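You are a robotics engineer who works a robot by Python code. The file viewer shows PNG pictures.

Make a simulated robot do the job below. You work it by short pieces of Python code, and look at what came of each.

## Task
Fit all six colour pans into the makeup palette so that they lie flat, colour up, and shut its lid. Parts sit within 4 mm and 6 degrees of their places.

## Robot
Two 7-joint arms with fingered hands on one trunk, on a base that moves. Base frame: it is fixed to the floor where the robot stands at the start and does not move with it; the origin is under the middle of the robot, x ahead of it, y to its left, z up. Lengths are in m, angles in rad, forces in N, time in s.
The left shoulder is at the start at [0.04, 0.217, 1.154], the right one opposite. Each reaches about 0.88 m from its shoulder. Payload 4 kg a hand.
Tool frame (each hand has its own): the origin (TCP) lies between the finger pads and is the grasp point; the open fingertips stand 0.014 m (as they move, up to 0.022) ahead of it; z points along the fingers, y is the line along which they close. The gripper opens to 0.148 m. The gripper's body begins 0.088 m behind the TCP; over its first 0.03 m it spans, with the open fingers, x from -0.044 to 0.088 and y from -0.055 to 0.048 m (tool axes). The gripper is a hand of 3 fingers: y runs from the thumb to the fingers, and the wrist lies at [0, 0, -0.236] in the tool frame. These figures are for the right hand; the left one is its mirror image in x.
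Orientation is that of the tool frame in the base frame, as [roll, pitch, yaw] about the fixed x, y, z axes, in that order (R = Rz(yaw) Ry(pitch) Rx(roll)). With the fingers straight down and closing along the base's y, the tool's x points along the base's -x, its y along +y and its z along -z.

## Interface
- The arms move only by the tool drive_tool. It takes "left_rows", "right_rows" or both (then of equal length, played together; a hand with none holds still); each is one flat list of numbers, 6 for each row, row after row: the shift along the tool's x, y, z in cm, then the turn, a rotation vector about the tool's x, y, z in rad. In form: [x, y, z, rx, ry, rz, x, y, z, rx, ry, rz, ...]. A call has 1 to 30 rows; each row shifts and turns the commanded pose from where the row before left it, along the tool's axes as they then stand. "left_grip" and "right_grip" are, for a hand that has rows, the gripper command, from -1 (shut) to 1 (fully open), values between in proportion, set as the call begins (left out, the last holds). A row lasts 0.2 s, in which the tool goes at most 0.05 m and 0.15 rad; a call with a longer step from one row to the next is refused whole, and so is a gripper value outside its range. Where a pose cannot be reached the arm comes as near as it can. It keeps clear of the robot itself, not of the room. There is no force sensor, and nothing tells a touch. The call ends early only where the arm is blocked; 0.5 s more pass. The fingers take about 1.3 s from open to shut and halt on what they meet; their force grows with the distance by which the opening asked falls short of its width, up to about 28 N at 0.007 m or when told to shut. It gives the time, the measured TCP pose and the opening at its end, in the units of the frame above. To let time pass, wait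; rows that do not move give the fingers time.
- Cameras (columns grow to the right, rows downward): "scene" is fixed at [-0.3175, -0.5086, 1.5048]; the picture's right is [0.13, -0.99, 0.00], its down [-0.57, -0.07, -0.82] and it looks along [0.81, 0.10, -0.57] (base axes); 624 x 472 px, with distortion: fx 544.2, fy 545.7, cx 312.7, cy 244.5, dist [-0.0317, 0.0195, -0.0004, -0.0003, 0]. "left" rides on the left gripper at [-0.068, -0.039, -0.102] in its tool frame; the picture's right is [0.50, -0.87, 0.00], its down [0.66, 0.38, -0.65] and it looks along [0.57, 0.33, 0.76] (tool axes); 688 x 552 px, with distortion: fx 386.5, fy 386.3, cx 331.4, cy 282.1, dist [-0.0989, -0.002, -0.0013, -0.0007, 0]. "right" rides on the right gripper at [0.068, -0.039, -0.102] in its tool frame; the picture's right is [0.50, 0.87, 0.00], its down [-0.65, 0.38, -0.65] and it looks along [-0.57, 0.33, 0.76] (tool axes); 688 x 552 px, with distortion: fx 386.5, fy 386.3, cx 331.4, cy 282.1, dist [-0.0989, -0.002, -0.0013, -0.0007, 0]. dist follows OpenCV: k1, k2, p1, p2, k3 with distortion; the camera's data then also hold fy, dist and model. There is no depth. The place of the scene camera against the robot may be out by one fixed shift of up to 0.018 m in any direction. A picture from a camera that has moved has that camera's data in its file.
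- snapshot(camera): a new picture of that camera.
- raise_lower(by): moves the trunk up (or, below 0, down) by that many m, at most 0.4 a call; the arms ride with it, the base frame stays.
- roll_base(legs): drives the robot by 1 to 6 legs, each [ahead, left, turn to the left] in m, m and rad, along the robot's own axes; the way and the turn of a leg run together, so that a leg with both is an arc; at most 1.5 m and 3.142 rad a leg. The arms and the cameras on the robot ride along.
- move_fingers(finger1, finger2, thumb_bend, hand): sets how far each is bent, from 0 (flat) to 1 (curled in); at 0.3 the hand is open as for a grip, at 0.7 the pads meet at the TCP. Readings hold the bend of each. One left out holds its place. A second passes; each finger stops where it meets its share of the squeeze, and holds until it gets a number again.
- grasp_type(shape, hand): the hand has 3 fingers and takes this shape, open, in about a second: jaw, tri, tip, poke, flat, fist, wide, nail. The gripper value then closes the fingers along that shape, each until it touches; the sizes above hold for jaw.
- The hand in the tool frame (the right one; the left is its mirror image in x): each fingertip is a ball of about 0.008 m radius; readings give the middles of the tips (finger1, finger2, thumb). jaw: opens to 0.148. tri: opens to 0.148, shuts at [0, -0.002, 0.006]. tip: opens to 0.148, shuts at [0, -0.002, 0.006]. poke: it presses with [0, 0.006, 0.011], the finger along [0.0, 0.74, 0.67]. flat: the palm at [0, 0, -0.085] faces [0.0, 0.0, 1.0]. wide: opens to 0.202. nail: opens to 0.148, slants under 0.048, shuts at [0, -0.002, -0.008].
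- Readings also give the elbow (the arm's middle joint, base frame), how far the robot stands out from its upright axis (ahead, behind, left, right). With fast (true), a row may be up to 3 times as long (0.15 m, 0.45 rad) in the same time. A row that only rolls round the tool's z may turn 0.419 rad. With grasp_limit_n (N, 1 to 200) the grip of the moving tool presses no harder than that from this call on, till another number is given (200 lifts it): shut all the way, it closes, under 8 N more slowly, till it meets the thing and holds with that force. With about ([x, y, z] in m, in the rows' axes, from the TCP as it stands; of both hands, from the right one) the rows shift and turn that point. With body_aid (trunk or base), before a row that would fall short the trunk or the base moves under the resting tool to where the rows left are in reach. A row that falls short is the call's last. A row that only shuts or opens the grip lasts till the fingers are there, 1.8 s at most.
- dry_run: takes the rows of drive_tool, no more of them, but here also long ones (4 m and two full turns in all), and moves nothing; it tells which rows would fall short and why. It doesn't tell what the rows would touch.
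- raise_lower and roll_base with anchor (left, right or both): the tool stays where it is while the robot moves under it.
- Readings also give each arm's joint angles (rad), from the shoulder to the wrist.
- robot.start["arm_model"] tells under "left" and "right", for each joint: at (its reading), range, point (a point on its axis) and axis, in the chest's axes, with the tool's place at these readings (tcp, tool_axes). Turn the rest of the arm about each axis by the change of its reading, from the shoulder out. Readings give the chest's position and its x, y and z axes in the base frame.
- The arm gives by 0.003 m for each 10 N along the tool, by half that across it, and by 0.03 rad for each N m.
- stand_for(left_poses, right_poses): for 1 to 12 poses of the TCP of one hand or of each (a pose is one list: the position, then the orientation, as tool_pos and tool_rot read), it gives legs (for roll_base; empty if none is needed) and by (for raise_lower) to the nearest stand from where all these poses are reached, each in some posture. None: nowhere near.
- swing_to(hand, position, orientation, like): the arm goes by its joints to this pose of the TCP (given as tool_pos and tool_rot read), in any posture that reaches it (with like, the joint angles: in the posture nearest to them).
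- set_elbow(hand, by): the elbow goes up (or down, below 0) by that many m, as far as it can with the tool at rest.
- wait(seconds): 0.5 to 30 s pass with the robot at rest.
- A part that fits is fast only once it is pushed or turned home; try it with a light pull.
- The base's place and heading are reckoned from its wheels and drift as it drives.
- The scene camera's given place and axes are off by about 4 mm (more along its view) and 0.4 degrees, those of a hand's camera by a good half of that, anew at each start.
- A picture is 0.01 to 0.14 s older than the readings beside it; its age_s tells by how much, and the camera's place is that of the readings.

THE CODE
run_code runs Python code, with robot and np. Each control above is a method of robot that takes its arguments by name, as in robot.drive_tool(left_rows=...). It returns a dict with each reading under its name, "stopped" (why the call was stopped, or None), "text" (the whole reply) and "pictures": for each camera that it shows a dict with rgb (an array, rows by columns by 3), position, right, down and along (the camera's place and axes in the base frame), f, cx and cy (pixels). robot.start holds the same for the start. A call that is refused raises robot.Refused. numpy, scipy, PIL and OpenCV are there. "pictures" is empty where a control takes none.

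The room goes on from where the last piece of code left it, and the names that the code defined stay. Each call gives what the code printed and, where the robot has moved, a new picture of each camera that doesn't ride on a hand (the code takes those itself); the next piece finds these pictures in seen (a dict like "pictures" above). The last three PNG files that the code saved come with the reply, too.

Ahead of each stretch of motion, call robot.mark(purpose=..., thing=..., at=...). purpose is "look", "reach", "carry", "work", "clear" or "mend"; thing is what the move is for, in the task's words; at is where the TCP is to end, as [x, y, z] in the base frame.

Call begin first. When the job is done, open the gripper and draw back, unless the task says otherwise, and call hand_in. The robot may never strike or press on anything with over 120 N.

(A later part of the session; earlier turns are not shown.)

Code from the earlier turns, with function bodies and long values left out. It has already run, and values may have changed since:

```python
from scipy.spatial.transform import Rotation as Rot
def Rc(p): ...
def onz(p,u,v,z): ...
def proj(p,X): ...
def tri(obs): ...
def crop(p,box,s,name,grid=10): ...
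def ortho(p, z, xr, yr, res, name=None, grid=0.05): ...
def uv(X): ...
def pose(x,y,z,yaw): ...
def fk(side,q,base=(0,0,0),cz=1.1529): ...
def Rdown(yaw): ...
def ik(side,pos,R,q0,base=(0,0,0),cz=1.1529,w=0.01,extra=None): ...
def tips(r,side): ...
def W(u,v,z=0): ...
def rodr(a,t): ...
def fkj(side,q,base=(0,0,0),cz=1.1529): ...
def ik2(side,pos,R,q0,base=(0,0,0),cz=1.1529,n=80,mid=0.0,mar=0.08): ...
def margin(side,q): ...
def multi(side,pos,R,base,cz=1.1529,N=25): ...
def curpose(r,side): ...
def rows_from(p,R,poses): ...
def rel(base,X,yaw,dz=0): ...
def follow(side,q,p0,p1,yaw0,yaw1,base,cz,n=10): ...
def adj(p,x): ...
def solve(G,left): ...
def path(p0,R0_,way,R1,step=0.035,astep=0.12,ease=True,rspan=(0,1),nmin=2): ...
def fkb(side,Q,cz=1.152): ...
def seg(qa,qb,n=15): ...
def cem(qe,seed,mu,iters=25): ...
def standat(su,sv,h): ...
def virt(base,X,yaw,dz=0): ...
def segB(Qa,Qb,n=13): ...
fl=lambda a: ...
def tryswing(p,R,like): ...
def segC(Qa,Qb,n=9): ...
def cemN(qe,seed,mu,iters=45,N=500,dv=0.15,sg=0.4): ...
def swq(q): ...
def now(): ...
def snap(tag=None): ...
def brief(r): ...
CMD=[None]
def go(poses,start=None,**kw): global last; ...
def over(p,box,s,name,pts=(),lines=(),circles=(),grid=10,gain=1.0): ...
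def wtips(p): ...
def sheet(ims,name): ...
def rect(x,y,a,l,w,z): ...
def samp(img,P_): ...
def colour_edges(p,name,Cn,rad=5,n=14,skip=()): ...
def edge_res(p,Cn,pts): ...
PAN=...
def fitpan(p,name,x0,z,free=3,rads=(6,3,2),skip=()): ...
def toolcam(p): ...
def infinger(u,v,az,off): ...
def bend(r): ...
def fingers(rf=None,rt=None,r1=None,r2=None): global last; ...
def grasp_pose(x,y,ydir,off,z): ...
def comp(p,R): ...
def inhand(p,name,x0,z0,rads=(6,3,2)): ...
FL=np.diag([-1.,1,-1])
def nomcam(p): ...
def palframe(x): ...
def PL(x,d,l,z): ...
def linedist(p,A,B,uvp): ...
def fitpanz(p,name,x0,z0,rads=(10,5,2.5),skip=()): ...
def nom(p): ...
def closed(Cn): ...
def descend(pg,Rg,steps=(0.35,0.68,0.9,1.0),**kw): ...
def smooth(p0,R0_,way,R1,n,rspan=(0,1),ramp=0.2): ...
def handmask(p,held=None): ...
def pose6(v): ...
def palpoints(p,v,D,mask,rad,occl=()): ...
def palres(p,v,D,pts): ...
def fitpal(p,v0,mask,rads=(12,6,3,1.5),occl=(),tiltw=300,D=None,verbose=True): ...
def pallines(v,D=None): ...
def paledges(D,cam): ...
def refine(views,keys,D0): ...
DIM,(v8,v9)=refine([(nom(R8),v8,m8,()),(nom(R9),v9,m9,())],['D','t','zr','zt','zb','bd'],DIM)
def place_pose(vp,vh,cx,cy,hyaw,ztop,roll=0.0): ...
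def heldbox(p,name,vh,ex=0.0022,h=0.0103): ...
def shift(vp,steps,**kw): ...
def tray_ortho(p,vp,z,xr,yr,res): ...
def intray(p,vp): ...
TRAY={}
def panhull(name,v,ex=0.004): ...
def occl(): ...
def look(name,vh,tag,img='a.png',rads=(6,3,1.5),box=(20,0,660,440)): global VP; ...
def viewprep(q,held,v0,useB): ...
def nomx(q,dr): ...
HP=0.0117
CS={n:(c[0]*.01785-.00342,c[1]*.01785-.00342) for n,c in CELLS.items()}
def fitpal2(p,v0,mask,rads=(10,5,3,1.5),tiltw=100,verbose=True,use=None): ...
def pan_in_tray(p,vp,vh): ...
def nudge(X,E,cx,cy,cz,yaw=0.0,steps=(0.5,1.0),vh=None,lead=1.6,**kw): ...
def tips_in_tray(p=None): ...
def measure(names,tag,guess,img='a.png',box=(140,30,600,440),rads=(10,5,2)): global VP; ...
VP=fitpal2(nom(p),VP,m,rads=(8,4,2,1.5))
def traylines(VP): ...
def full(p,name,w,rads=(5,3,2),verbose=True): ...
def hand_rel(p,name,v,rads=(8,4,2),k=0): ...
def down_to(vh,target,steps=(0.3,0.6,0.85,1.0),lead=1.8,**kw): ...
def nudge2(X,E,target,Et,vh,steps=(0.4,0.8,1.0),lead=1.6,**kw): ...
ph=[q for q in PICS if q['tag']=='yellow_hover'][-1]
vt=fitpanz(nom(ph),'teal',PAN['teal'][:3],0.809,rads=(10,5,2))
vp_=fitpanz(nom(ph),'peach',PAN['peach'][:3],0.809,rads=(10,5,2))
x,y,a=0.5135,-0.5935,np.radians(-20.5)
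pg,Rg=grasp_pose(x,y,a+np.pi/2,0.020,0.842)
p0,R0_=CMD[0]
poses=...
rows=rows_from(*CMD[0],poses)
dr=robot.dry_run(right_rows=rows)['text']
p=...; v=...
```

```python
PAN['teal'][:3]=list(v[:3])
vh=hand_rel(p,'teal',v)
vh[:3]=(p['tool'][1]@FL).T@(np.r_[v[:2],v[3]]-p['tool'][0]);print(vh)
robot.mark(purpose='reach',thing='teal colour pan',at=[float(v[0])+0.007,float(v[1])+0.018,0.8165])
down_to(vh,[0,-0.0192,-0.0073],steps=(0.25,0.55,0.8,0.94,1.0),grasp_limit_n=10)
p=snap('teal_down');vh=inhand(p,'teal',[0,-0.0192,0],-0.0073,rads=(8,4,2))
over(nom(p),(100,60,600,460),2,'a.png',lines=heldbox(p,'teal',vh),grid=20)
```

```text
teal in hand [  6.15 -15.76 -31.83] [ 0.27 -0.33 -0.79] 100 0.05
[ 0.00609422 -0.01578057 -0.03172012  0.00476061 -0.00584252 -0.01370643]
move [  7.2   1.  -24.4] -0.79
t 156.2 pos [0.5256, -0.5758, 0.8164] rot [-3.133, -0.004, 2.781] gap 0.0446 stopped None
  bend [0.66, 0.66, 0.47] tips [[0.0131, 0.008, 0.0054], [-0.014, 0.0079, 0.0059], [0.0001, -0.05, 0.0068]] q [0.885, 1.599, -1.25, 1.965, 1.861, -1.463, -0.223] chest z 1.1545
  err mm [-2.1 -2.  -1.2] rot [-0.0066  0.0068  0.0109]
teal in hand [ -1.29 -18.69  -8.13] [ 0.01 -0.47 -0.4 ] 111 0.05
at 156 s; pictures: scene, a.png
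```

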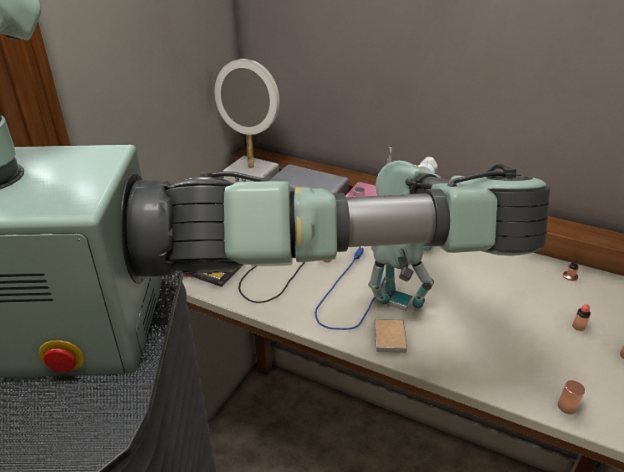

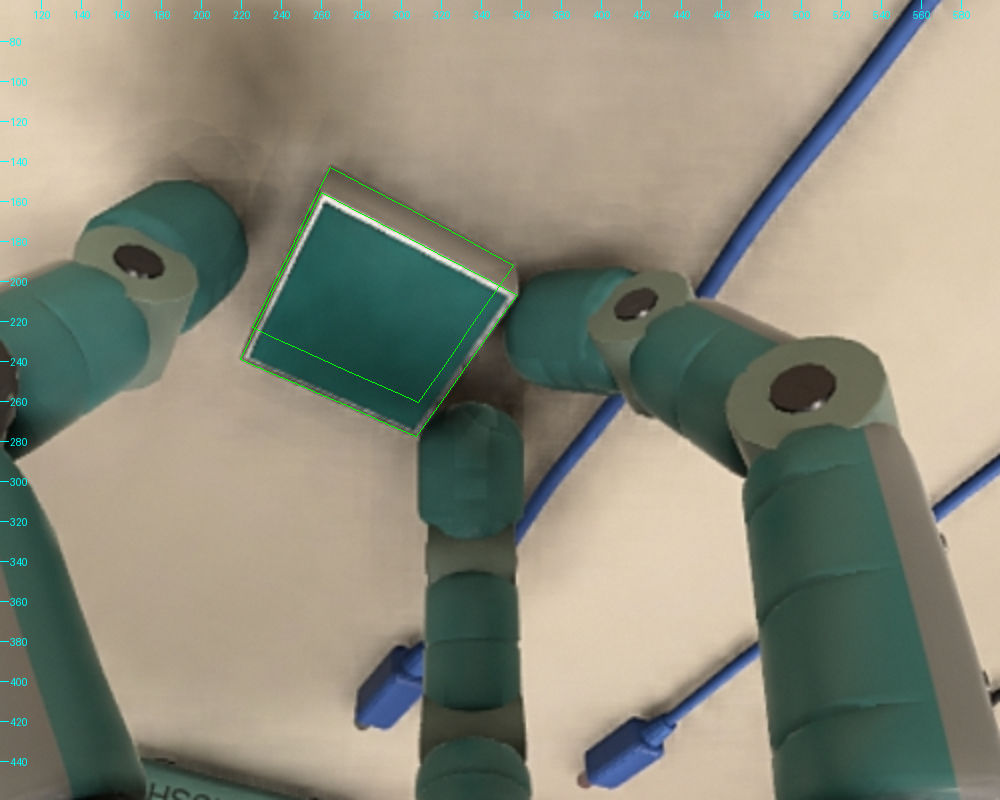

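```python
down_to(vh,[0.0003,-0.0190,-0.0073],steps=(1.0,))
p=snap('teal_down2');vh=inhand(p,'teal',vh,None,rads=(6,3,2))
if abs(vh[0])<0.0012 and vh[2]>-0.008:
    fingers(rt=0.032)
    p=snap('teal_grip');vh=inhand(p,'teal',[0,-0.014,0],-0.008,rads=(10,5,2))
over(nom(p),(100,60,600,460),2,'a.png',lines=heldbox(p,'teal',vh),grid=20)
```

```text
move [-1.4  0.9 -0.8] 0.0
t 156.9 pos [0.5251, -0.5739, 0.8165] rot [-3.133, -0.004, 2.781] gap 0.0446 stopped None
  bend [0.66, 0.66, 0.47] tips [[0.0131, 0.008, 0.0054], [-0.014, 0.0079, 0.0059], [0.0001, -0.05, 0.0068]] q [0.881, 1.604, -1.251, 1.974, 1.855, -1.456, -0.222] chest z 1.1545
  err mm [-1.2 -1.  -0.3] rot [-0.0066  0.0068  0.0109]
teal in hand [  0.74 -18.14  -7.81] [ 0.2  -0.49 -0.32] 110 0.07
t 158.1 pos [0.5237, -0.5738, 0.8181] rot [-3.135, -0.001, 2.779] gap 0.0338 stopped None
  bend [0.65, 0.65, 0.55] tips [[0.0129, 0.0089, 0.0067], [-0.0143, 0.009, 0.0068], [0.0004, -0.0378, 0.0073]] q [0.881, 1.602, -1.251, 1.974, 1.857, -1.459, -0.22] chest z 1.1545
teal in hand [  1.08 -13.86  -8.69] [-0.08 -0.68 -0.02] 105 0.08
at 158 s; pictures: scene, a.png
```

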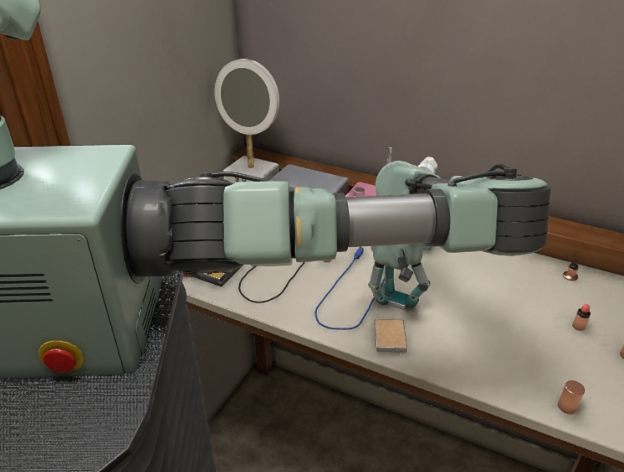

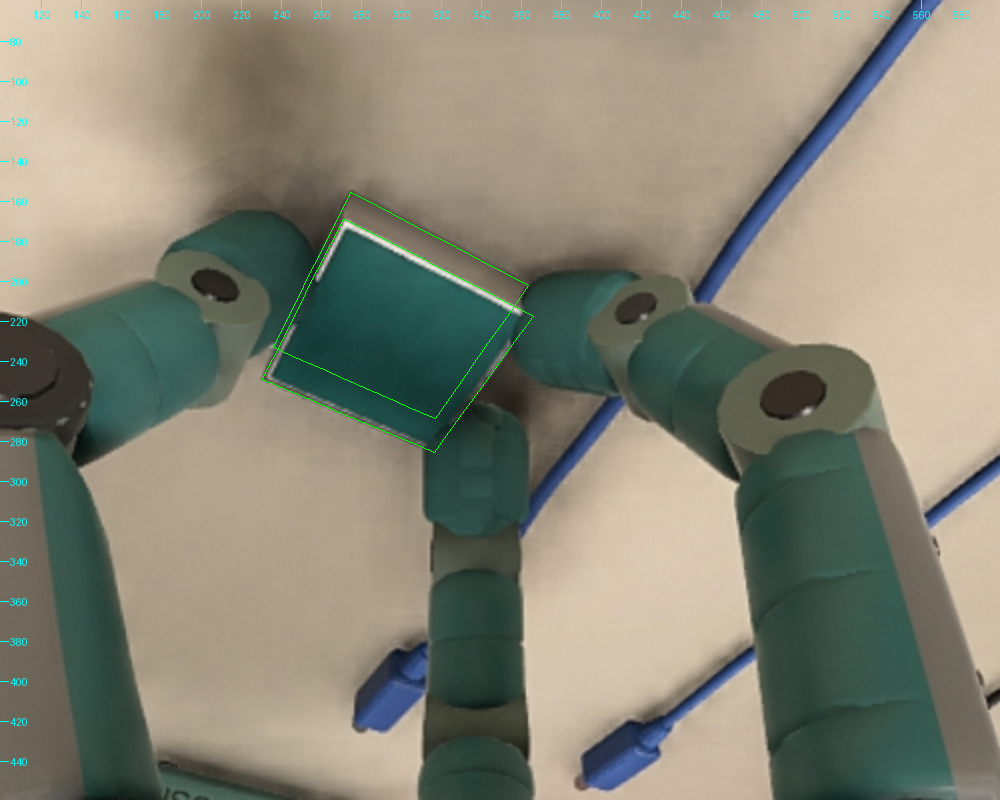

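```python
robot.mark(purpose='carry',thing='teal colour pan',at=[0.575,-0.21,0.83])
pc,Rcm=CMD[0]
go([(pc+np.array([0,0,z]),Rcm) for z in (0.003,0.008,0.016,0.024,0.028)])
p=snap('teal_lift');vh=inhand(p,'teal',vh,None,rads=(10,5,2))
over(nom(p),(100,60,600,460),2,'a.png',lines=heldbox(p,'teal',vh),grid=20)
pg,Rg=place_pose(VP,vh,-0.016,-0.016,np.pi,0.036,roll=np.radians(12))
p0,R0_=CMD[0]
rv=Rot.from_matrix(Rg@R0_.T).as_rotvec()
if rv[2]<0: rv=rv/np.linalg.norm(rv)*(np.linalg.norm(rv)-2*np.pi)
print(rv)
poses=smooth(p0,R0_,[W(0.625,-0.29,0.858),W(0.612,-0.2,0.86),W(0.607,-0.08,0.86),pg+[0,0,0.008],pg],(rv,),30,rspan=(0.0,0.97),ramp=0.15)
print(np.array([np.r_[uv(q)] for q,_ in poses]).round(3)[::3],uv(pg),np.abs(poses[-1][1]-Rg).max())
rows=rows_from(*CMD[0],poses);print(np.linalg.norm(np.array(rows).reshape(-1,6)[:,:3],axis=1).max(),np.linalg.norm(np.array(rows).reshape(-1,6)[:,3:],axis=1).max())
print(robot.dry_run(right_rows=rows)['text'])
```

```text
t 159.5 pos [0.5257, -0.5746, 0.8438] rot [-3.135, -0.004, 2.779] gap 0.0339 stopped None
  bend [0.65, 0.65, 0.55] tips [[0.0129, 0.0089, 0.0067], [-0.0143, 0.009, 0.0068], [0.0004, -0.0378, 0.0073]] q [0.911, 1.627, -1.201, 1.998, 1.932, -1.546, -0.192] chest z 1.1545
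  err mm [-0.6 -1.7 -1. ] rot [-0.0047  0.0061  0.0089]
teal in hand [  1.11 -13.75  -8.98] [-0.16 -0.88 -0.17] 107 0.11
[0.11488208 0.31179228 3.16092658]
[[ 0.686 -0.361  0.845]
 [ 0.668 -0.34   0.849]
 [ 0.641 -0.305  0.855]
 [ 0.623 -0.266  0.858]
 [ 0.616 -0.222  0.859]
 [ 0.612 -0.178  0.86 ]
 [ 0.609 -0.134  0.86 ]
 [ 0.608 -0.089  0.86 ]
 [ 0.609 -0.045  0.859]
 [ 0.611 -0.009  0.855]] [ 0.611 -0.004  0.849] 1.1102230246251565e-15
1.508222221985457 0.12786899786949146
every row is in reach
right fingertips at the last pose, as now bent (base frame): [[0.579, -0.224, 0.841], [0.553, -0.215, 0.841], [0.582, -0.176, 0.831]]
at 160 s; pictures: scene, a.png
```

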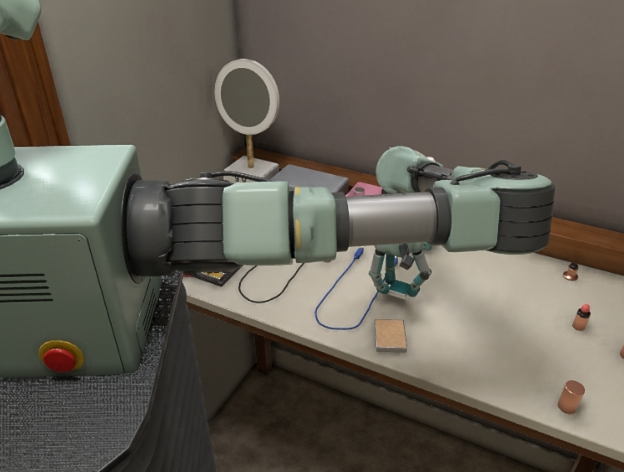

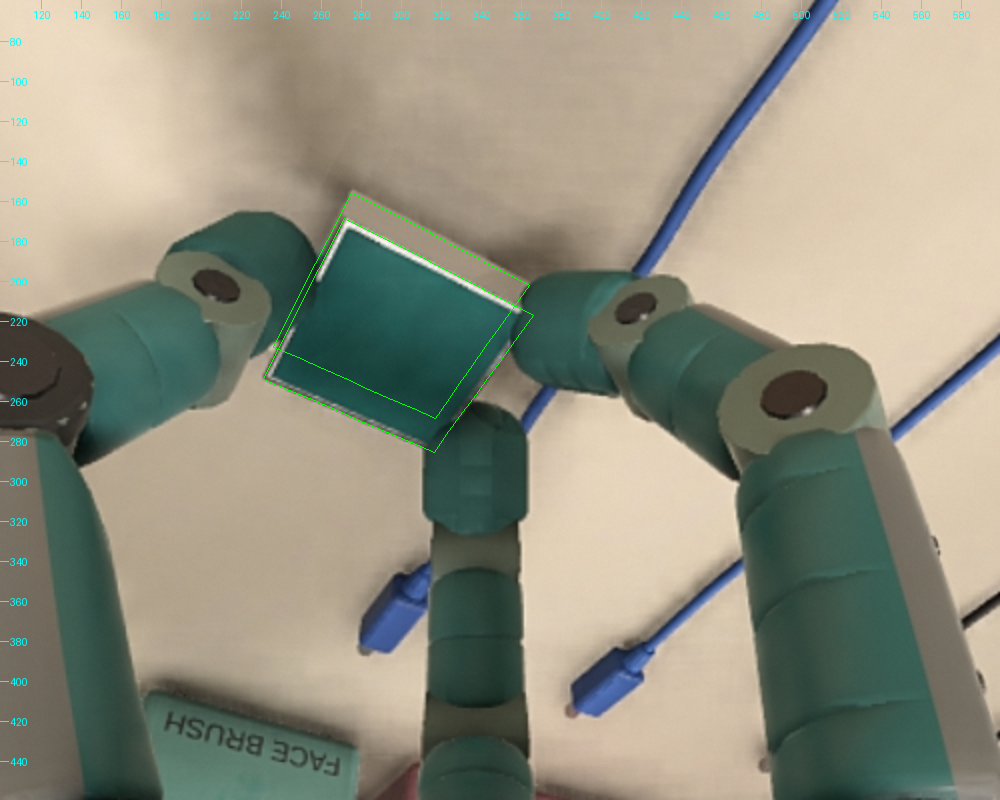

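```python
go(poses)
p=snap('teal_over');vh=inhand(p,'teal',vh,None,rads=(10,5,2))
over(nom(p),(0,0,688,552),2,'a.png',lines=pallines(VP)+heldbox(p,'teal',vh),grid=20,gain=1.3)
```

```text
t 166.8 pos [0.5709, -0.2101, 0.8444] rot [2.927, 0.004, -0.33] gap 0.0338 stopped None
  bend [0.65, 0.65, 0.55] tips [[0.0129, 0.0089, 0.0067], [-0.0143, 0.009, 0.0068], [0.0004, -0.0378, 0.0073]] q [1.264, 0.548, -1.41, 1.943, 2.281, -2.375, -1.946] chest z 1.1537
  err mm [-3.6 -1.4 -4.6] rot [-0.0036  0.0055  0.0046]
teal in hand [  1.53 -13.73  -9.66] [ 1.04 -1.66 -0.18] 103 0.16
at 167 s; pictures: scene, a.png
```

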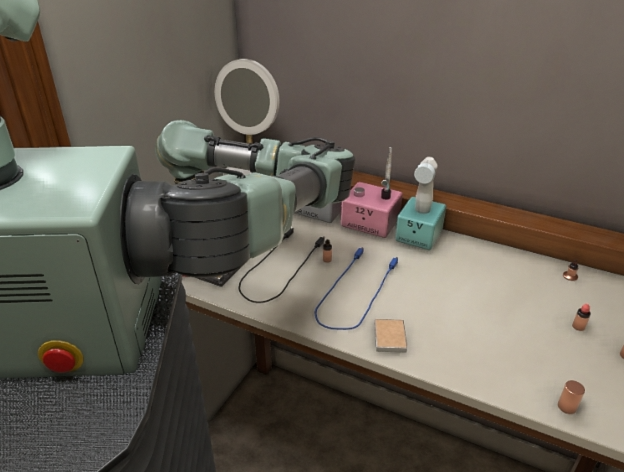

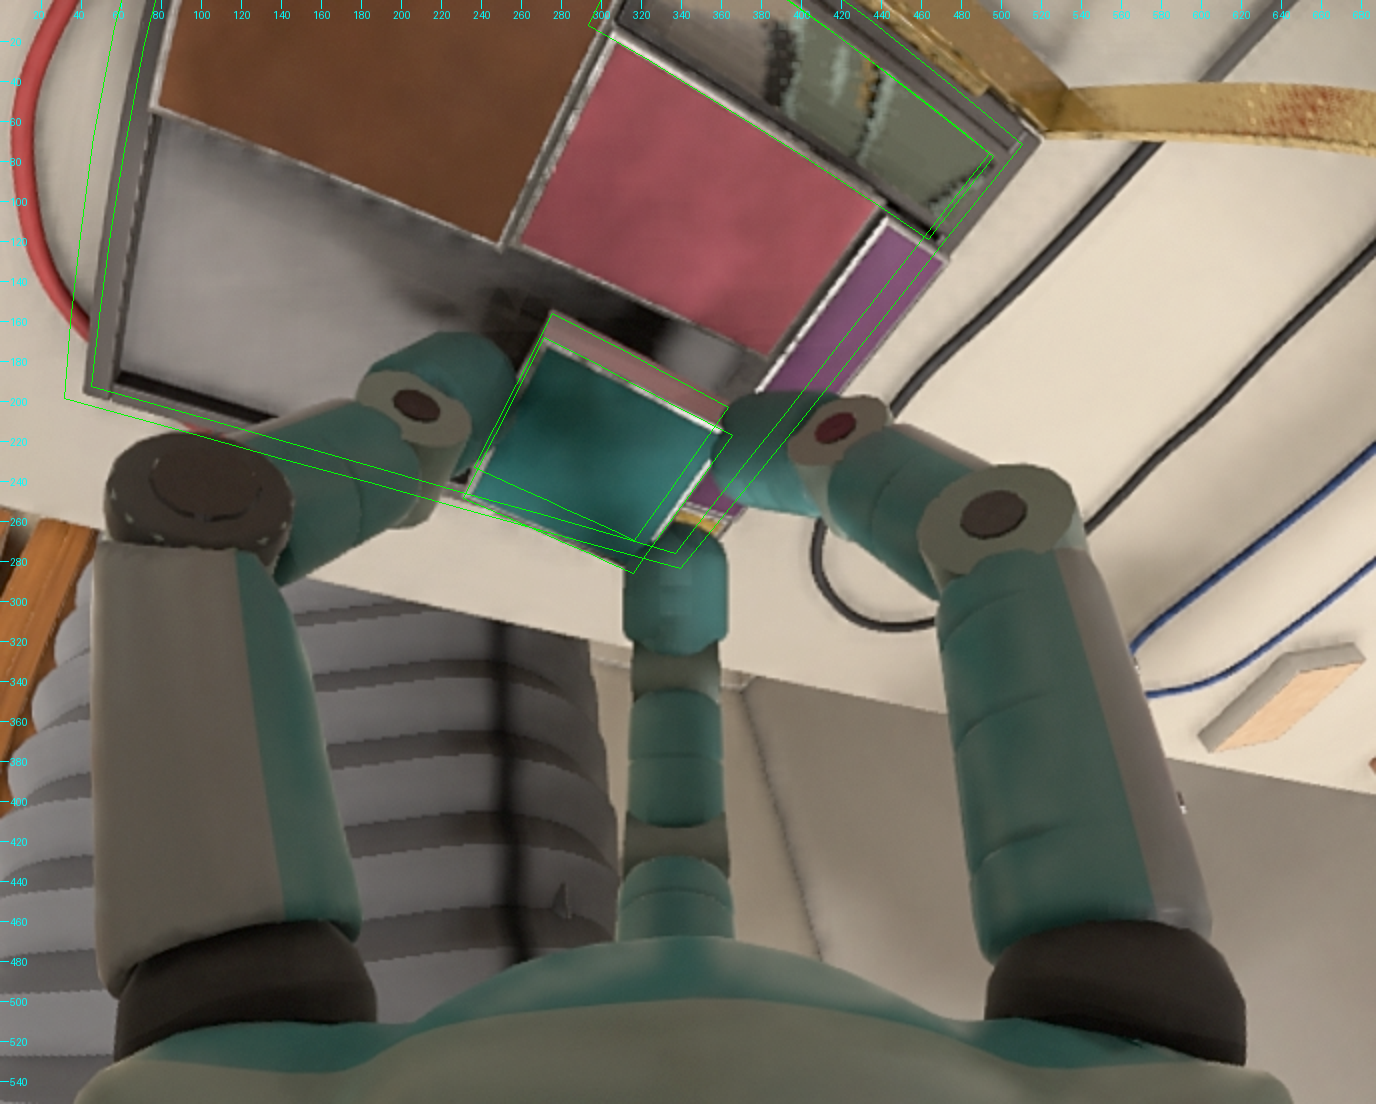

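```python
m=handmask(p,('teal',vh))
q=nom(p);o,R=pose6(VP)
# start from two seen corners
A=np.ravel(onz(q,250,123,VP[2]+HP));A0=o+R@np.array([TRAY['brown'][0]-0.0262,TRAY['brown'][1]-0.0262,HP])
B=np.ravel(onz(q,42,195,VP[2]+DIM['zr']));B0=o+R@np.array([-DIM['D']/2-DIM['t'],DIM['W']/2+DIM['t'],DIM['zr']])
print((A-A0)*1000,(B-B0)*1000)
V0=VP.copy();V0[:2]+=((A-A0)+(B-B0))[:2]/2
VP=fitpal2(q,V0,m,rads=(8,5,3,2,1.5));X,E=pan_in_tray(p,VP,vh)
over(nom(p),(20,0,540,320),3,'a.png',lines=pallines(VP)+traylines(VP),grid=20,gain=1.3)
print(tips_in_tray())
for n in ['brown','pink','purple']: full(p,n,TRAY[n])
```

```text
[ 1.46756851 -3.70757301 -0.02914854] [ 1.73945316 -4.27573139  0.13033569]
palette [ 598.7 -191.6  802.3] [  0.08  -0.41 -19.25] {'frontf': (6, -0.43), 'fronto': (5, -0.75), 'frontt': (5, -0.74), 'leftf': (22, -0.6), 'lefto': (28, -0.03), 'leftt': (23, 0.81), 'righto': (10, -1.91)} {'brown': (57, 0.79), 'pink': (112, 0.3), 'purple': (39, 0.08)}
held pan in tray [-21.6 -15.2  29.9] [ 13.42  -2.21 179.81]
[[ -7.  -36.6  37.5]
 [-34.2 -36.9  37.7]
 [-19.9   8.8  27.1]]
brown in tray [25.82 36.16 11.14] tilt x,y / yaw [ 0.35  1.16 -0.02] [21, 0, 8, 28] 0.05 corner z [11.5 10.5 10.8 11.8]
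pink in tray [ 18.8  -16.88  11.97] tilt x,y / yaw [ 0.24  0.4  89.89] [28, 28, 28, 28] 0.05 corner z [11.7 12.  12.2 12. ]
purple in tray [ -0.97 -53.39  11.93] tilt x,y / yaw [-0.45 -0.09  0.05] [14, 11, 15, 8] 0.04 corner z [11.9 12.  11.9 11.8]
at 167 s; pictures: a.png
```

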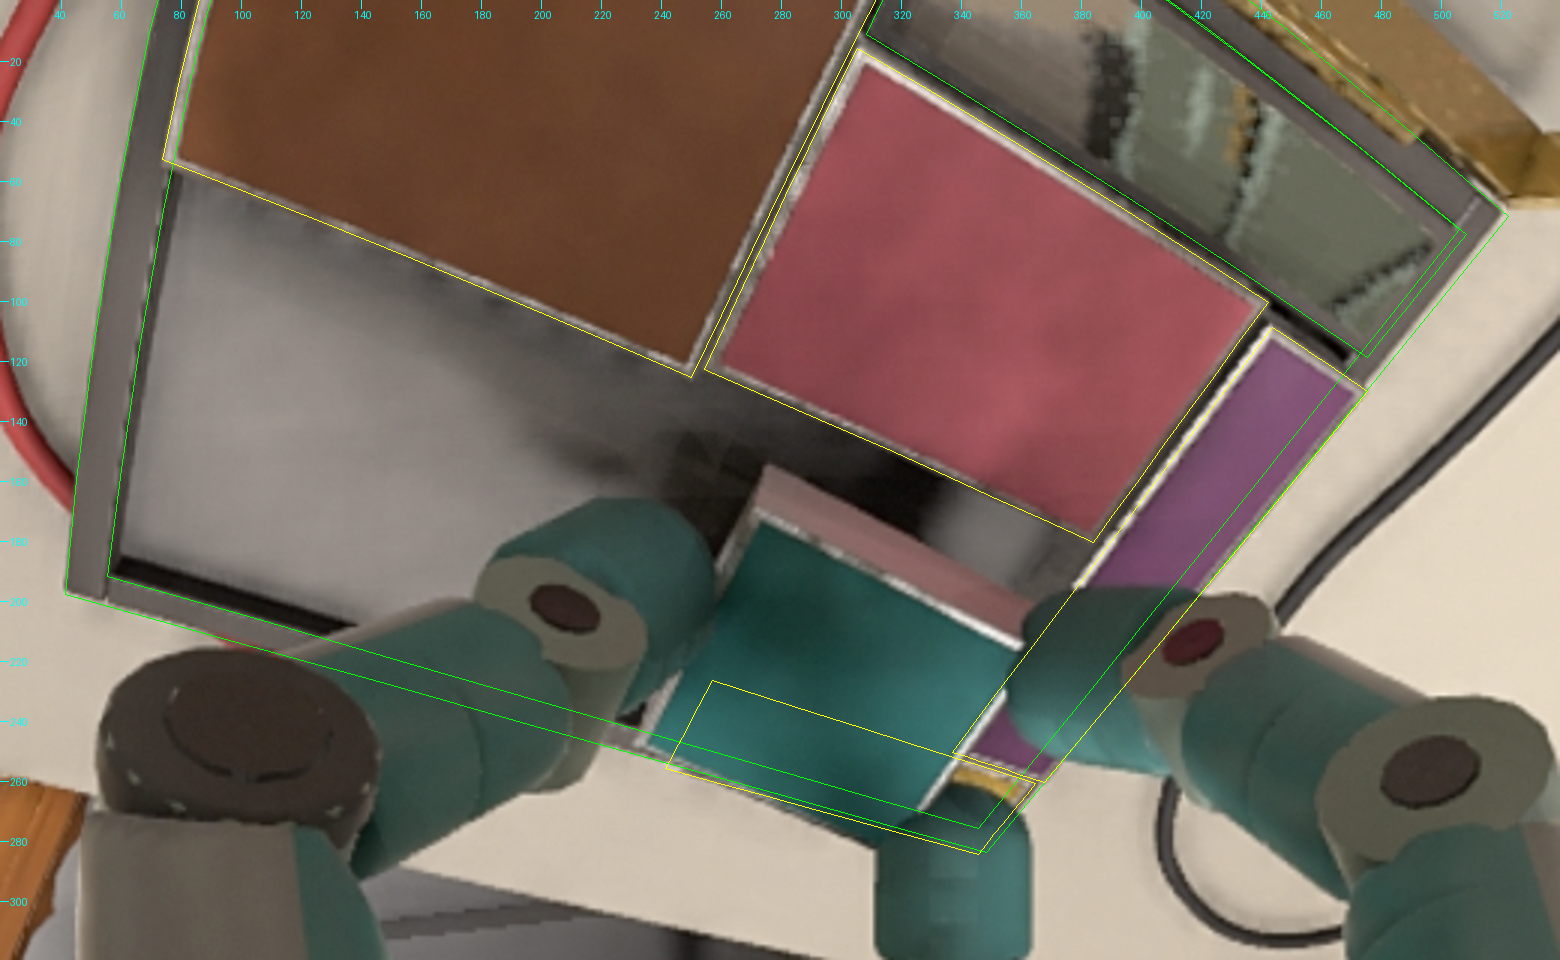

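```python
vhT=np.array([0.0012,-0.0138,-0.0089,0.0,np.radians(-0.9),np.radians(-0.1)])
def look2(name,vfix,tag,rads=(6,3,1.5),box=(20,0,540,320),s=3):
    global VP
    p=snap(tag);v2=inhand(p,name,vfix,None,rads=(6,3,2));m=handmask(p,(name,vfix))
    VP=fitpal2(nom(p),VP,m,rads=rads);pan_in_tray(p,VP,v2);X,E=pan_in_tray(p,VP,vfix)
    over(nom(p),box,s,'a.png',lines=pallines(VP),grid=20,gain=1.3);print(tips_in_tray())
    return p,v2,X,E
X,E=pan_in_tray(p,VP,vhT)
nudge2(X,E,(-17.5,-17,28.3),(12,-0.3,180),vhT)
p,v2,X,E=look2('teal',vhT,'teal_low')
```

```text
held pan in tray [-21.3 -15.   30.7] [  12.38   -1.49 -179.95]
move [ 2.9 -3.1 -2.3] [-0.03 -1.25 -0.05]
t 167.7 pos [0.5738, -0.213, 0.8437] rot [2.934, -0.016, -0.33] gap 0.0338 stopped None
  bend [0.65, 0.65, 0.55] tips [[0.0129, 0.0089, 0.0067], [-0.0143, 0.009, 0.0068], [0.0004, -0.0378, 0.0073]] q [1.255, 0.56, -1.405, 1.957, 2.257, -2.377, -1.946] chest z 1.1537
  err mm [-3.3 -1.1 -3. ] rot [-0.0029  0.0061  0.0055]
teal in hand [  1.42 -13.84  -9.1 ] [ 0.31 -2.95 -0.3 ] 85 0.16
palette [ 598.8 -190.3  802.9] [  0.04  -0.43 -19.21] {'frontf': (5, -0.48), 'fronto': (7, -0.71), 'frontt': (4, -0.79), 'leftf': (22, -0.43), 'lefto': (29, -0.1), 'leftt': (23, 0.73), 'righto': (10, -1.85)} {'brown': (61, 0.73), 'pink': (112, 0.31), 'yellow': (13, 0.06), 'purple': (35, 0.1)}
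held pan in tray [-17.2 -18.   29.2] [ 12.25  -2.33 179.4 ]
held pan in tray [-17.  -18.   29.4] [  11.93   -0.37 -179.98]
[[ -2.8 -39.6  36.3]
 [-30.  -39.9  36. ]
 [-15.5   5.9  26. ]]
at 168 s; pictures: scene, a.png
```

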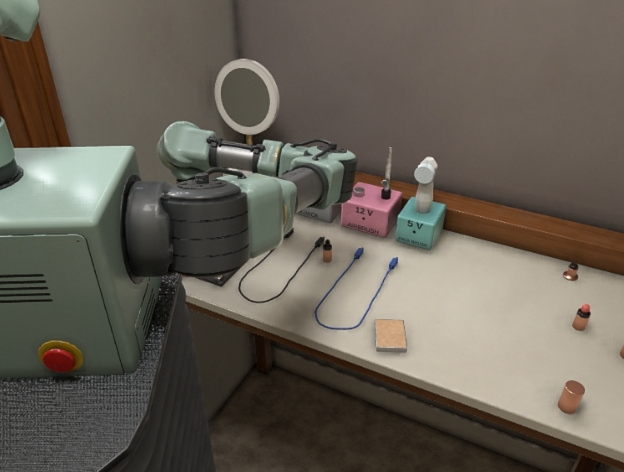

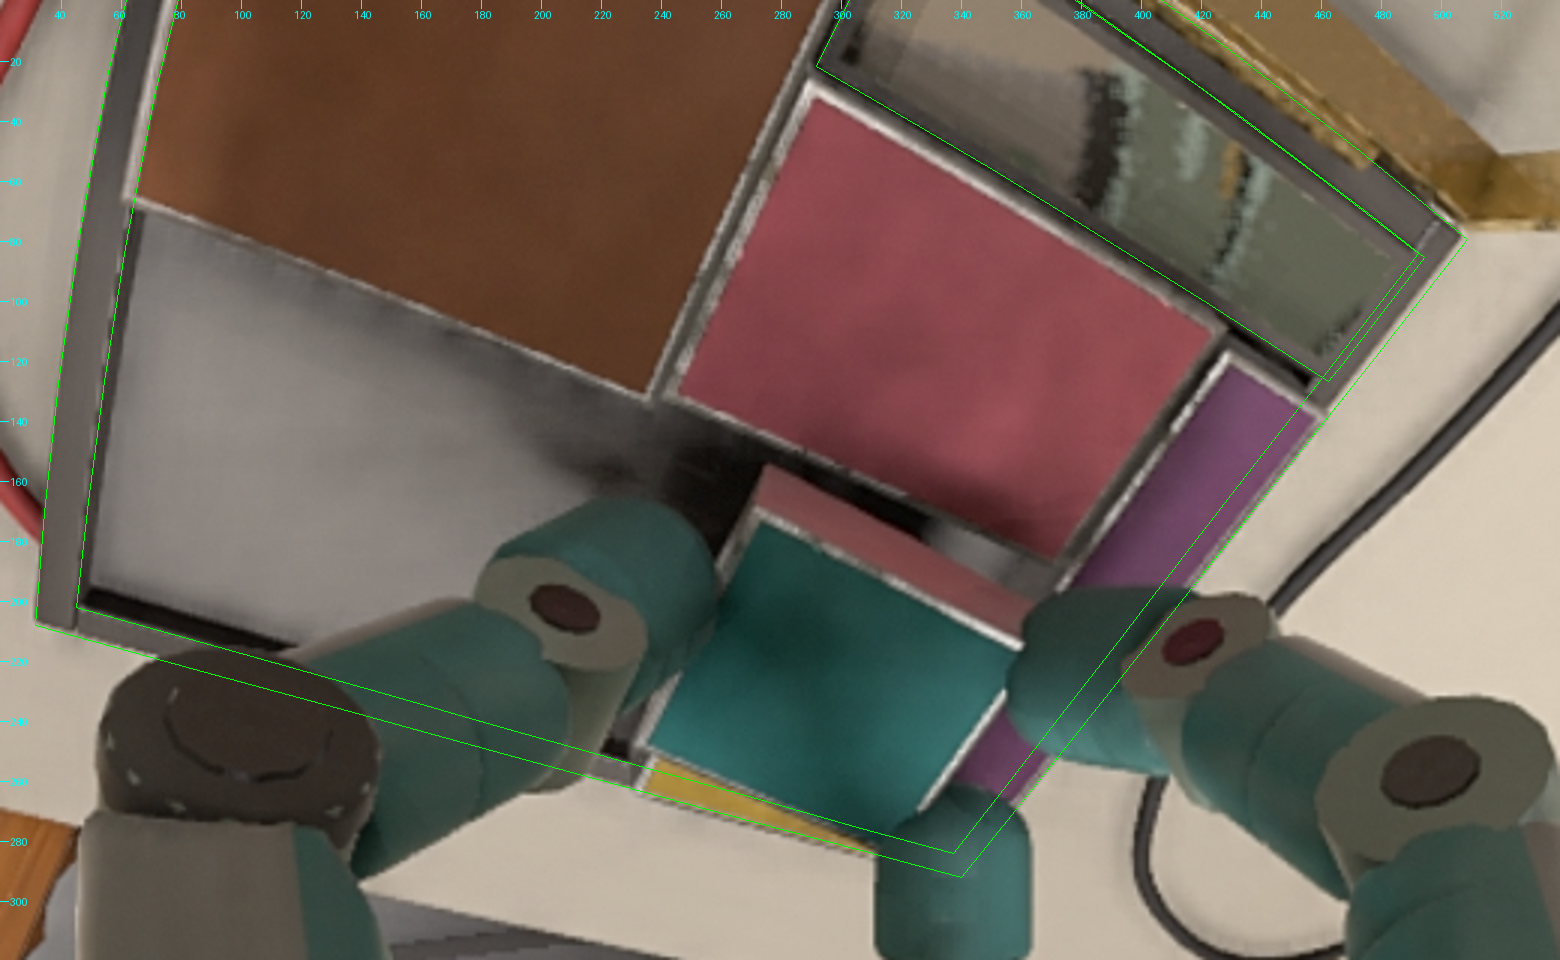

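```python
nudge2(X,E,(-17.7,-17.8,17.3),np.degrees(E),vhT,steps=(0.15,0.4,0.7,0.9,1.0),lead=6)
p,v2,X,E=look2('teal',vhT,'teal_in')
for n in ['brown','pink','purple']: full(p,n,TRAY[n])
```

```text
move [ -0.5   0.4 -12.1] [0. 0. 0.]
t 169.1 pos [0.5716, -0.2131, 0.8326] rot [2.934, -0.018, -0.33] gap 0.0338 stopped None
  bend [0.65, 0.65, 0.55] tips [[0.0129, 0.0089, 0.0067], [-0.0143, 0.009, 0.0068], [0.0004, -0.0378, 0.0073]] q [1.223, 0.557, -1.401, 1.95, 2.222, -2.372, -1.958] chest z 1.1537
  err mm [-5.  -1.6 -2. ] rot [-0.0036  0.0043  0.0055]
teal in hand [  1.52 -13.81  -9.28] [ 0.63 -2.73 -0.17] 97 0.17
palette [ 597.8 -190.7  803.3] [  0.1   -0.47 -19.19] {'frontf': (7, -0.12), 'fronto': (9, -0.65), 'frontt': (6, -0.64), 'leftf': (22, -0.37), 'lefto': (32, -0.15), 'leftt': (23, 0.74), 'righto': (10, -1.83)} {'brown': (61, 0.67), 'pink': (94, 0.45), 'yellow': (23, 0.15), 'purple': (31, 0.16)}
held pan in tray [-18.6 -18.1  17.5] [ 12.63  -2.07 179.55]
held pan in tray [-18.3 -18.1  17.9] [  11.99   -0.3  -180.  ]
[[ -4.1 -39.8  24.9]
 [-31.3 -40.   24.6]
 [-16.8   5.7  14.5]]
brown in tray [25.91 36.26 11.46] tilt x,y / yaw [-0.22  0.56  0.13] [23, 0, 10, 28] 0.06 corner z [11.8 11.3 11.1 11.6]
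pink in tray [ 18.85 -16.86  12.02] tilt x,y / yaw [ 0.28  0.32 89.82] [28, 28, 24, 27] 0.04 corner z [11.8 12.1 12.2 12. ]
purple in tray [ -1.22 -54.57  10.41] tilt x,y / yaw [-1.45 -0.13  0.02] [15, 11, 13, 1] 0.05 corner z [10.5 10.7 10.3 10.2]
at 169 s; pictures: scene, a.png
```

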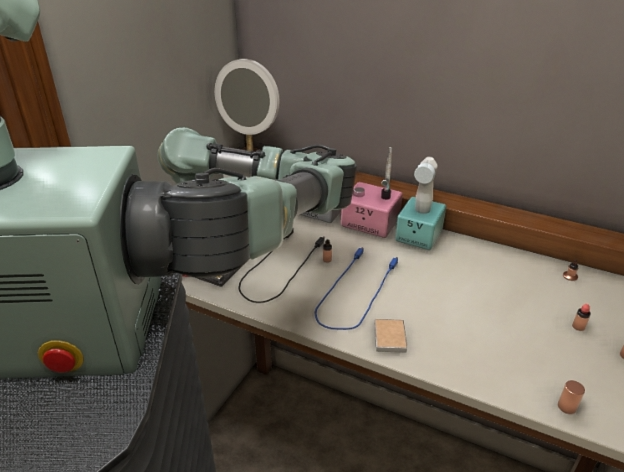

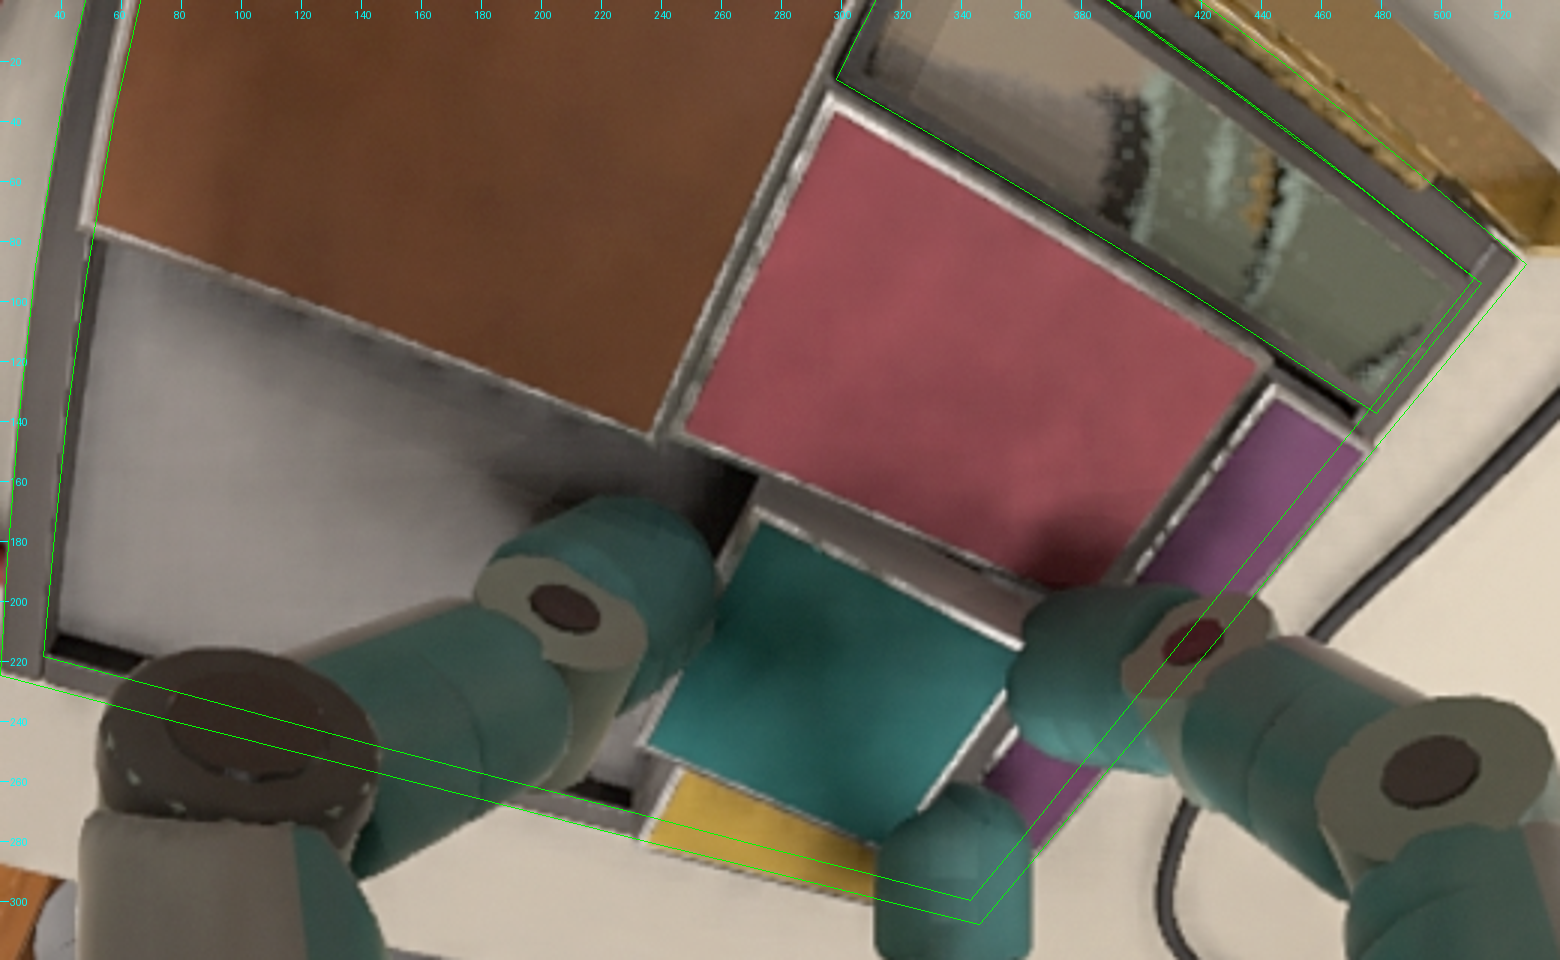

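```python
shift(VP,[(0.6,0,-1.2)])
robot.mark(purpose='clear',thing='teal colour pan',at=[float(c) for c in now()[0]])
fingers(rf=0.036)
p=measure(['teal'],'teal_rel',{'teal':[-0.018,-0.024,0]},box=(20,0,540,380),rads=(12,6,3,2));print(tips_in_tray())
for n in ['brown','pink','purple','teal']: full(p,n,TRAY[n])
```

```text
t 169.9 pos [0.5714, -0.2143, 0.8289] rot [2.934, -0.016, -0.33] gap 0.0342 stopped None
  bend [0.65, 0.65, 0.55] tips [[0.0145, 0.0098, 0.0071], [-0.0127, 0.0107, 0.0059], [0.0, -0.036, 0.0062]] q [1.218, 0.557, -1.4, 1.948, 2.217, -2.37, -1.962] chest z 1.1537
  err mm [-5.7 -2.6 -4.5] rot [-0.0029  0.0061  0.0055]
t 171.4 pos [0.5713, -0.2146, 0.8288] rot [2.932, -0.016, -0.328] gap 0.0485 stopped None
  bend [0.55, 0.57, 0.55] tips [[0.03, 0.0178, 0.0071], [-0.0289, 0.0149, 0.0061], [-0.0007, -0.0385, 0.0063]] q [1.218, 0.557, -1.4, 1.948, 2.217, -2.37, -1.962] chest z 1.1537
palette [ 597.3 -191.8  801.3] [ -0.12  -0.18 -18.85] {'frontf': (6, -0.72), 'fronto': (9, -0.69), 'frontt': (7, -0.7), 'leftf': (22, -0.37), 'lefto': (31, -0.41), 'leftt': (23, 0.86), 'righto': (10, -0.46)} {'brown': (61, 0.52), 'pink': (85, 0.53), 'yellow': (37, 0.13), 'purple': (52, 0.83)}
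teal xy [-17.2 -25.7] yaw 0.86 top 11.8 [25, 28, 27, 26] 0.06
   flat fit [-17.28 -25.74] 0.86 0.05
[[ 12.9 -48.9  24.6]
 [-46.  -45.9  24.2]
 [-17.7   6.3  13.4]]
brown in tray [26.08 36.   11.75] tilt x,y / yaw [ 0.06  0.47 -0.46] [23, 0, 10, 28] 0.05 corner z [11.9 11.5 11.6 12. ]
pink in tray [ 18.78 -16.48  12.34] tilt x,y / yaw [ 0.59  0.11 89.49] [28, 28, 28, 28] 0.05 corner z [12.  12.6 12.6 12.1]
purple in tray [ -0.72 -53.63  12.28] tilt x,y / yaw [-0.17 -0.44  0.03] [17, 11, 22, 9] 0.05 corner z [12.  12.6 12.5 12. ]
teal in tray [-17.34 -25.79  11.6 ] tilt x,y / yaw [-0.13  0.3   0.82] [25, 28, 27, 26] 0.05 corner z [11.7 11.6 11.5 11.6]
at 171 s; pictures: scene, a.png
```

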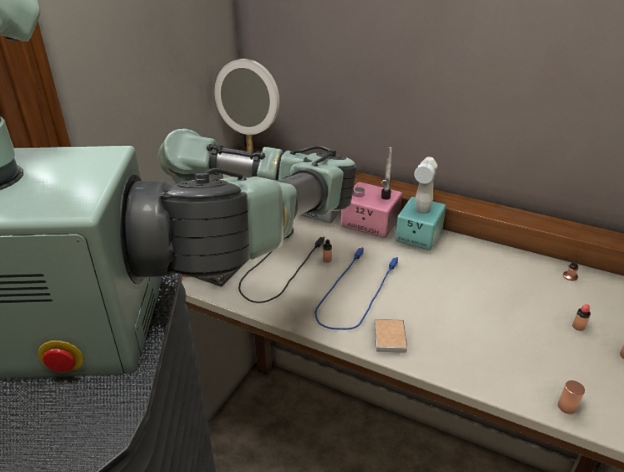

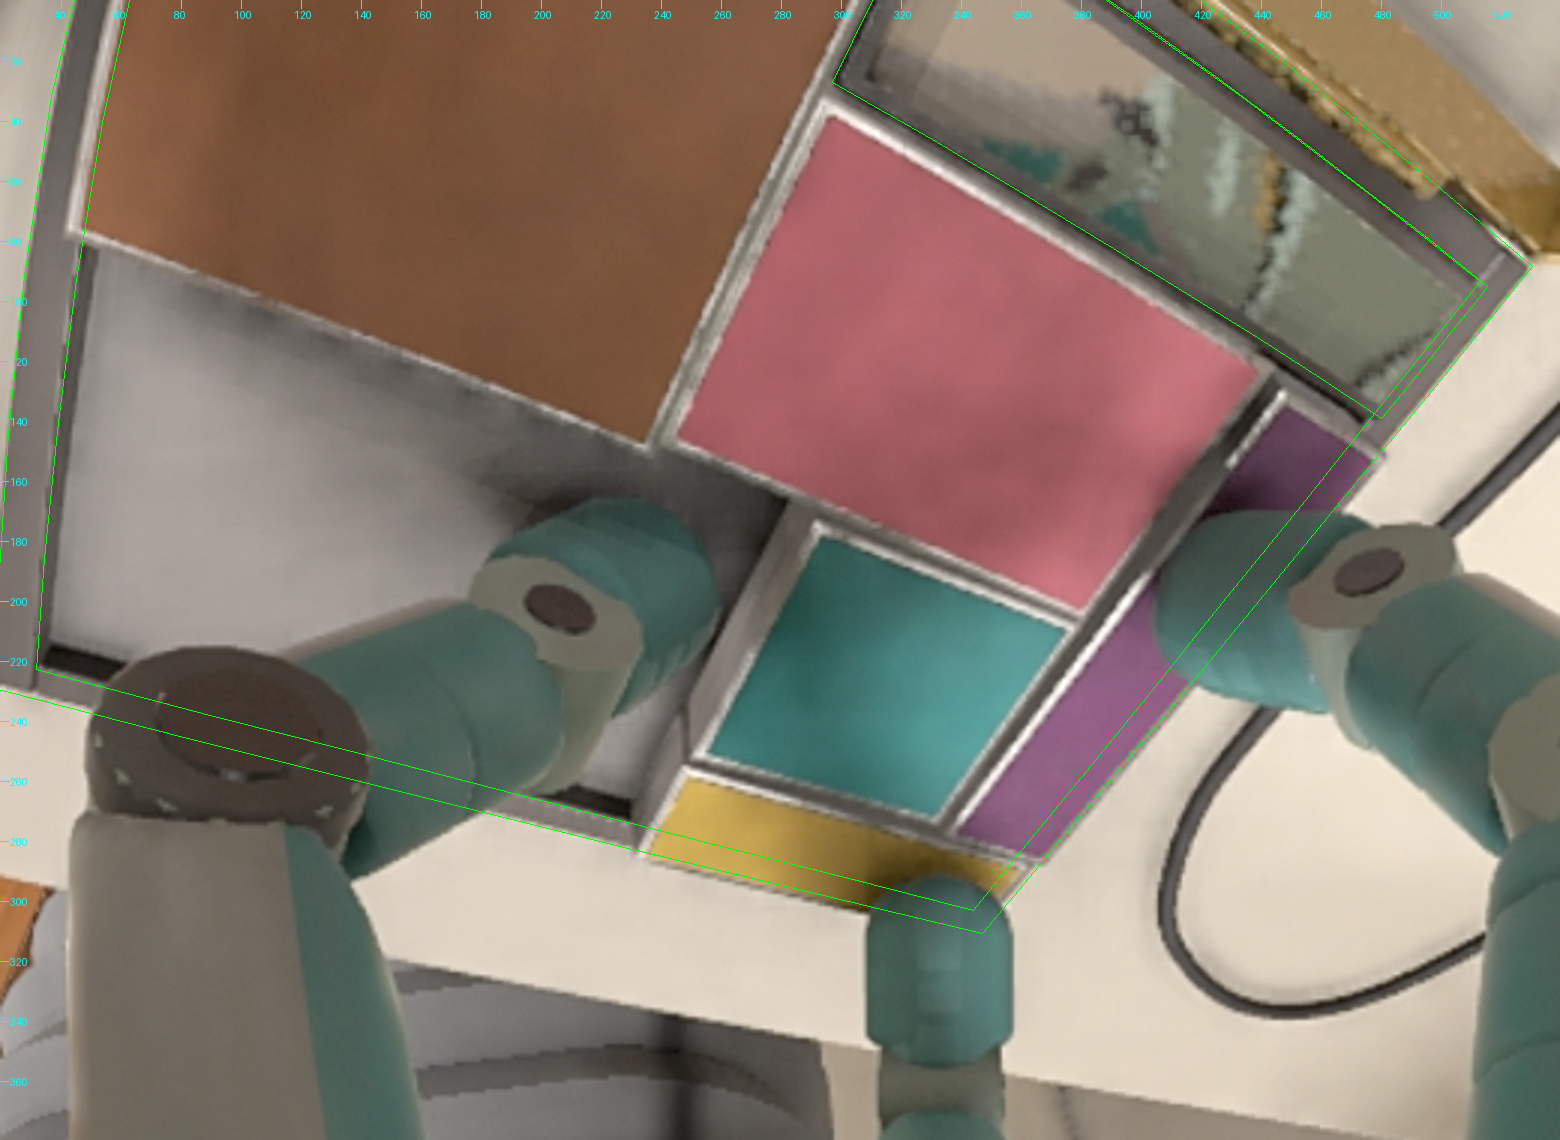

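```python
x,y,a=0.420,-0.574,np.radians(4.8)
p0,R0_=CMD[0];Rz=rodr([0,0,1],VP[5])
first=[(p0+Rz@np.array(s)/1000,R0_) for s in [(0,0.3,3),(0,1,10),(-1,1,21),(-3,-2,31),(-4,-5,35)]]
p1=first[-1][0];cand={}
for az in (a+np.pi,a):
    pg,Rg=grasp_pose(x,y,az,0.035,0.842)
    rv=Rot.from_matrix(Rg@R0_.T).as_rotvec()
    if rv[2]>0: rv=rv/np.linalg.norm(rv)*(np.linalg.norm(rv)-2*np.pi)
    poses=smooth(p1,R0_,[W(0.608,-0.08,0.872),W(0.615,-0.22,0.872),W((0.615+uv(pg)[0])/2,-0.35,0.868),pg+[0,0,0.012],pg],(rv,),17,rspan=(0.0,0.9),ramp=0.17)
    vh_=np.array([0,-0.03,-0.0085,0,0,np.pi/2])
    py,Ry=place_pose(VP,vh_,-0.027,0.051,0,0.016,roll=np.radians(5))
    back=[(pg-[0,0,0.026],Rg)]+smooth(pg,Rg,[W(0.60,-0.33,0.858),W(0.61,-0.2,0.858),W(0.6,0.0,0.858),py+[0,0,0.025],py],Ry,7)
    cand[round(np.degrees(az))]=(pg,Rg,poses)
    print(np.degrees(az),uv(pg),rv.round(2));print(robot.dry_run(right_rows=rows_from(*CMD[0],first+poses))['text'])
    try: print(robot.dry_run(right_rows=rows_from(*CMD[0],first+poses+back))['text'])
    except robot.Refused as e: print(e)
```

```text
184.8 [ 0.556 -0.414  0.842] [ 0.15 -0.16 -1.15]
every row is in reach
right fingertips at the last pose, as now bent (base frame): [[0.367, -0.611, 0.835], [0.365, -0.553, 0.835], [0.421, -0.576, 0.834]]
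every row is in reach
right fingertips at the last pose, as now bent (base frame): [[0.57, -0.081, 0.819], [0.624, -0.103, 0.819], [0.581, -0.144, 0.814]]
4.8 [ 0.62  -0.385  0.842] [-0.38 -0.36 -4.25]
every row is in reach
right fingertips at the last pose, as now bent (base frame): [[0.468, -0.541, 0.834], [0.47, -0.6, 0.835], [0.415, -0.576, 0.834]]
every row is in reach
right fingertips at the last pose, as now bent (base frame): [[0.57, -0.081, 0.819], [0.624, -0.103, 0.819], [0.581, -0.144, 0.814]]
at 171 s; pictures: scene
```

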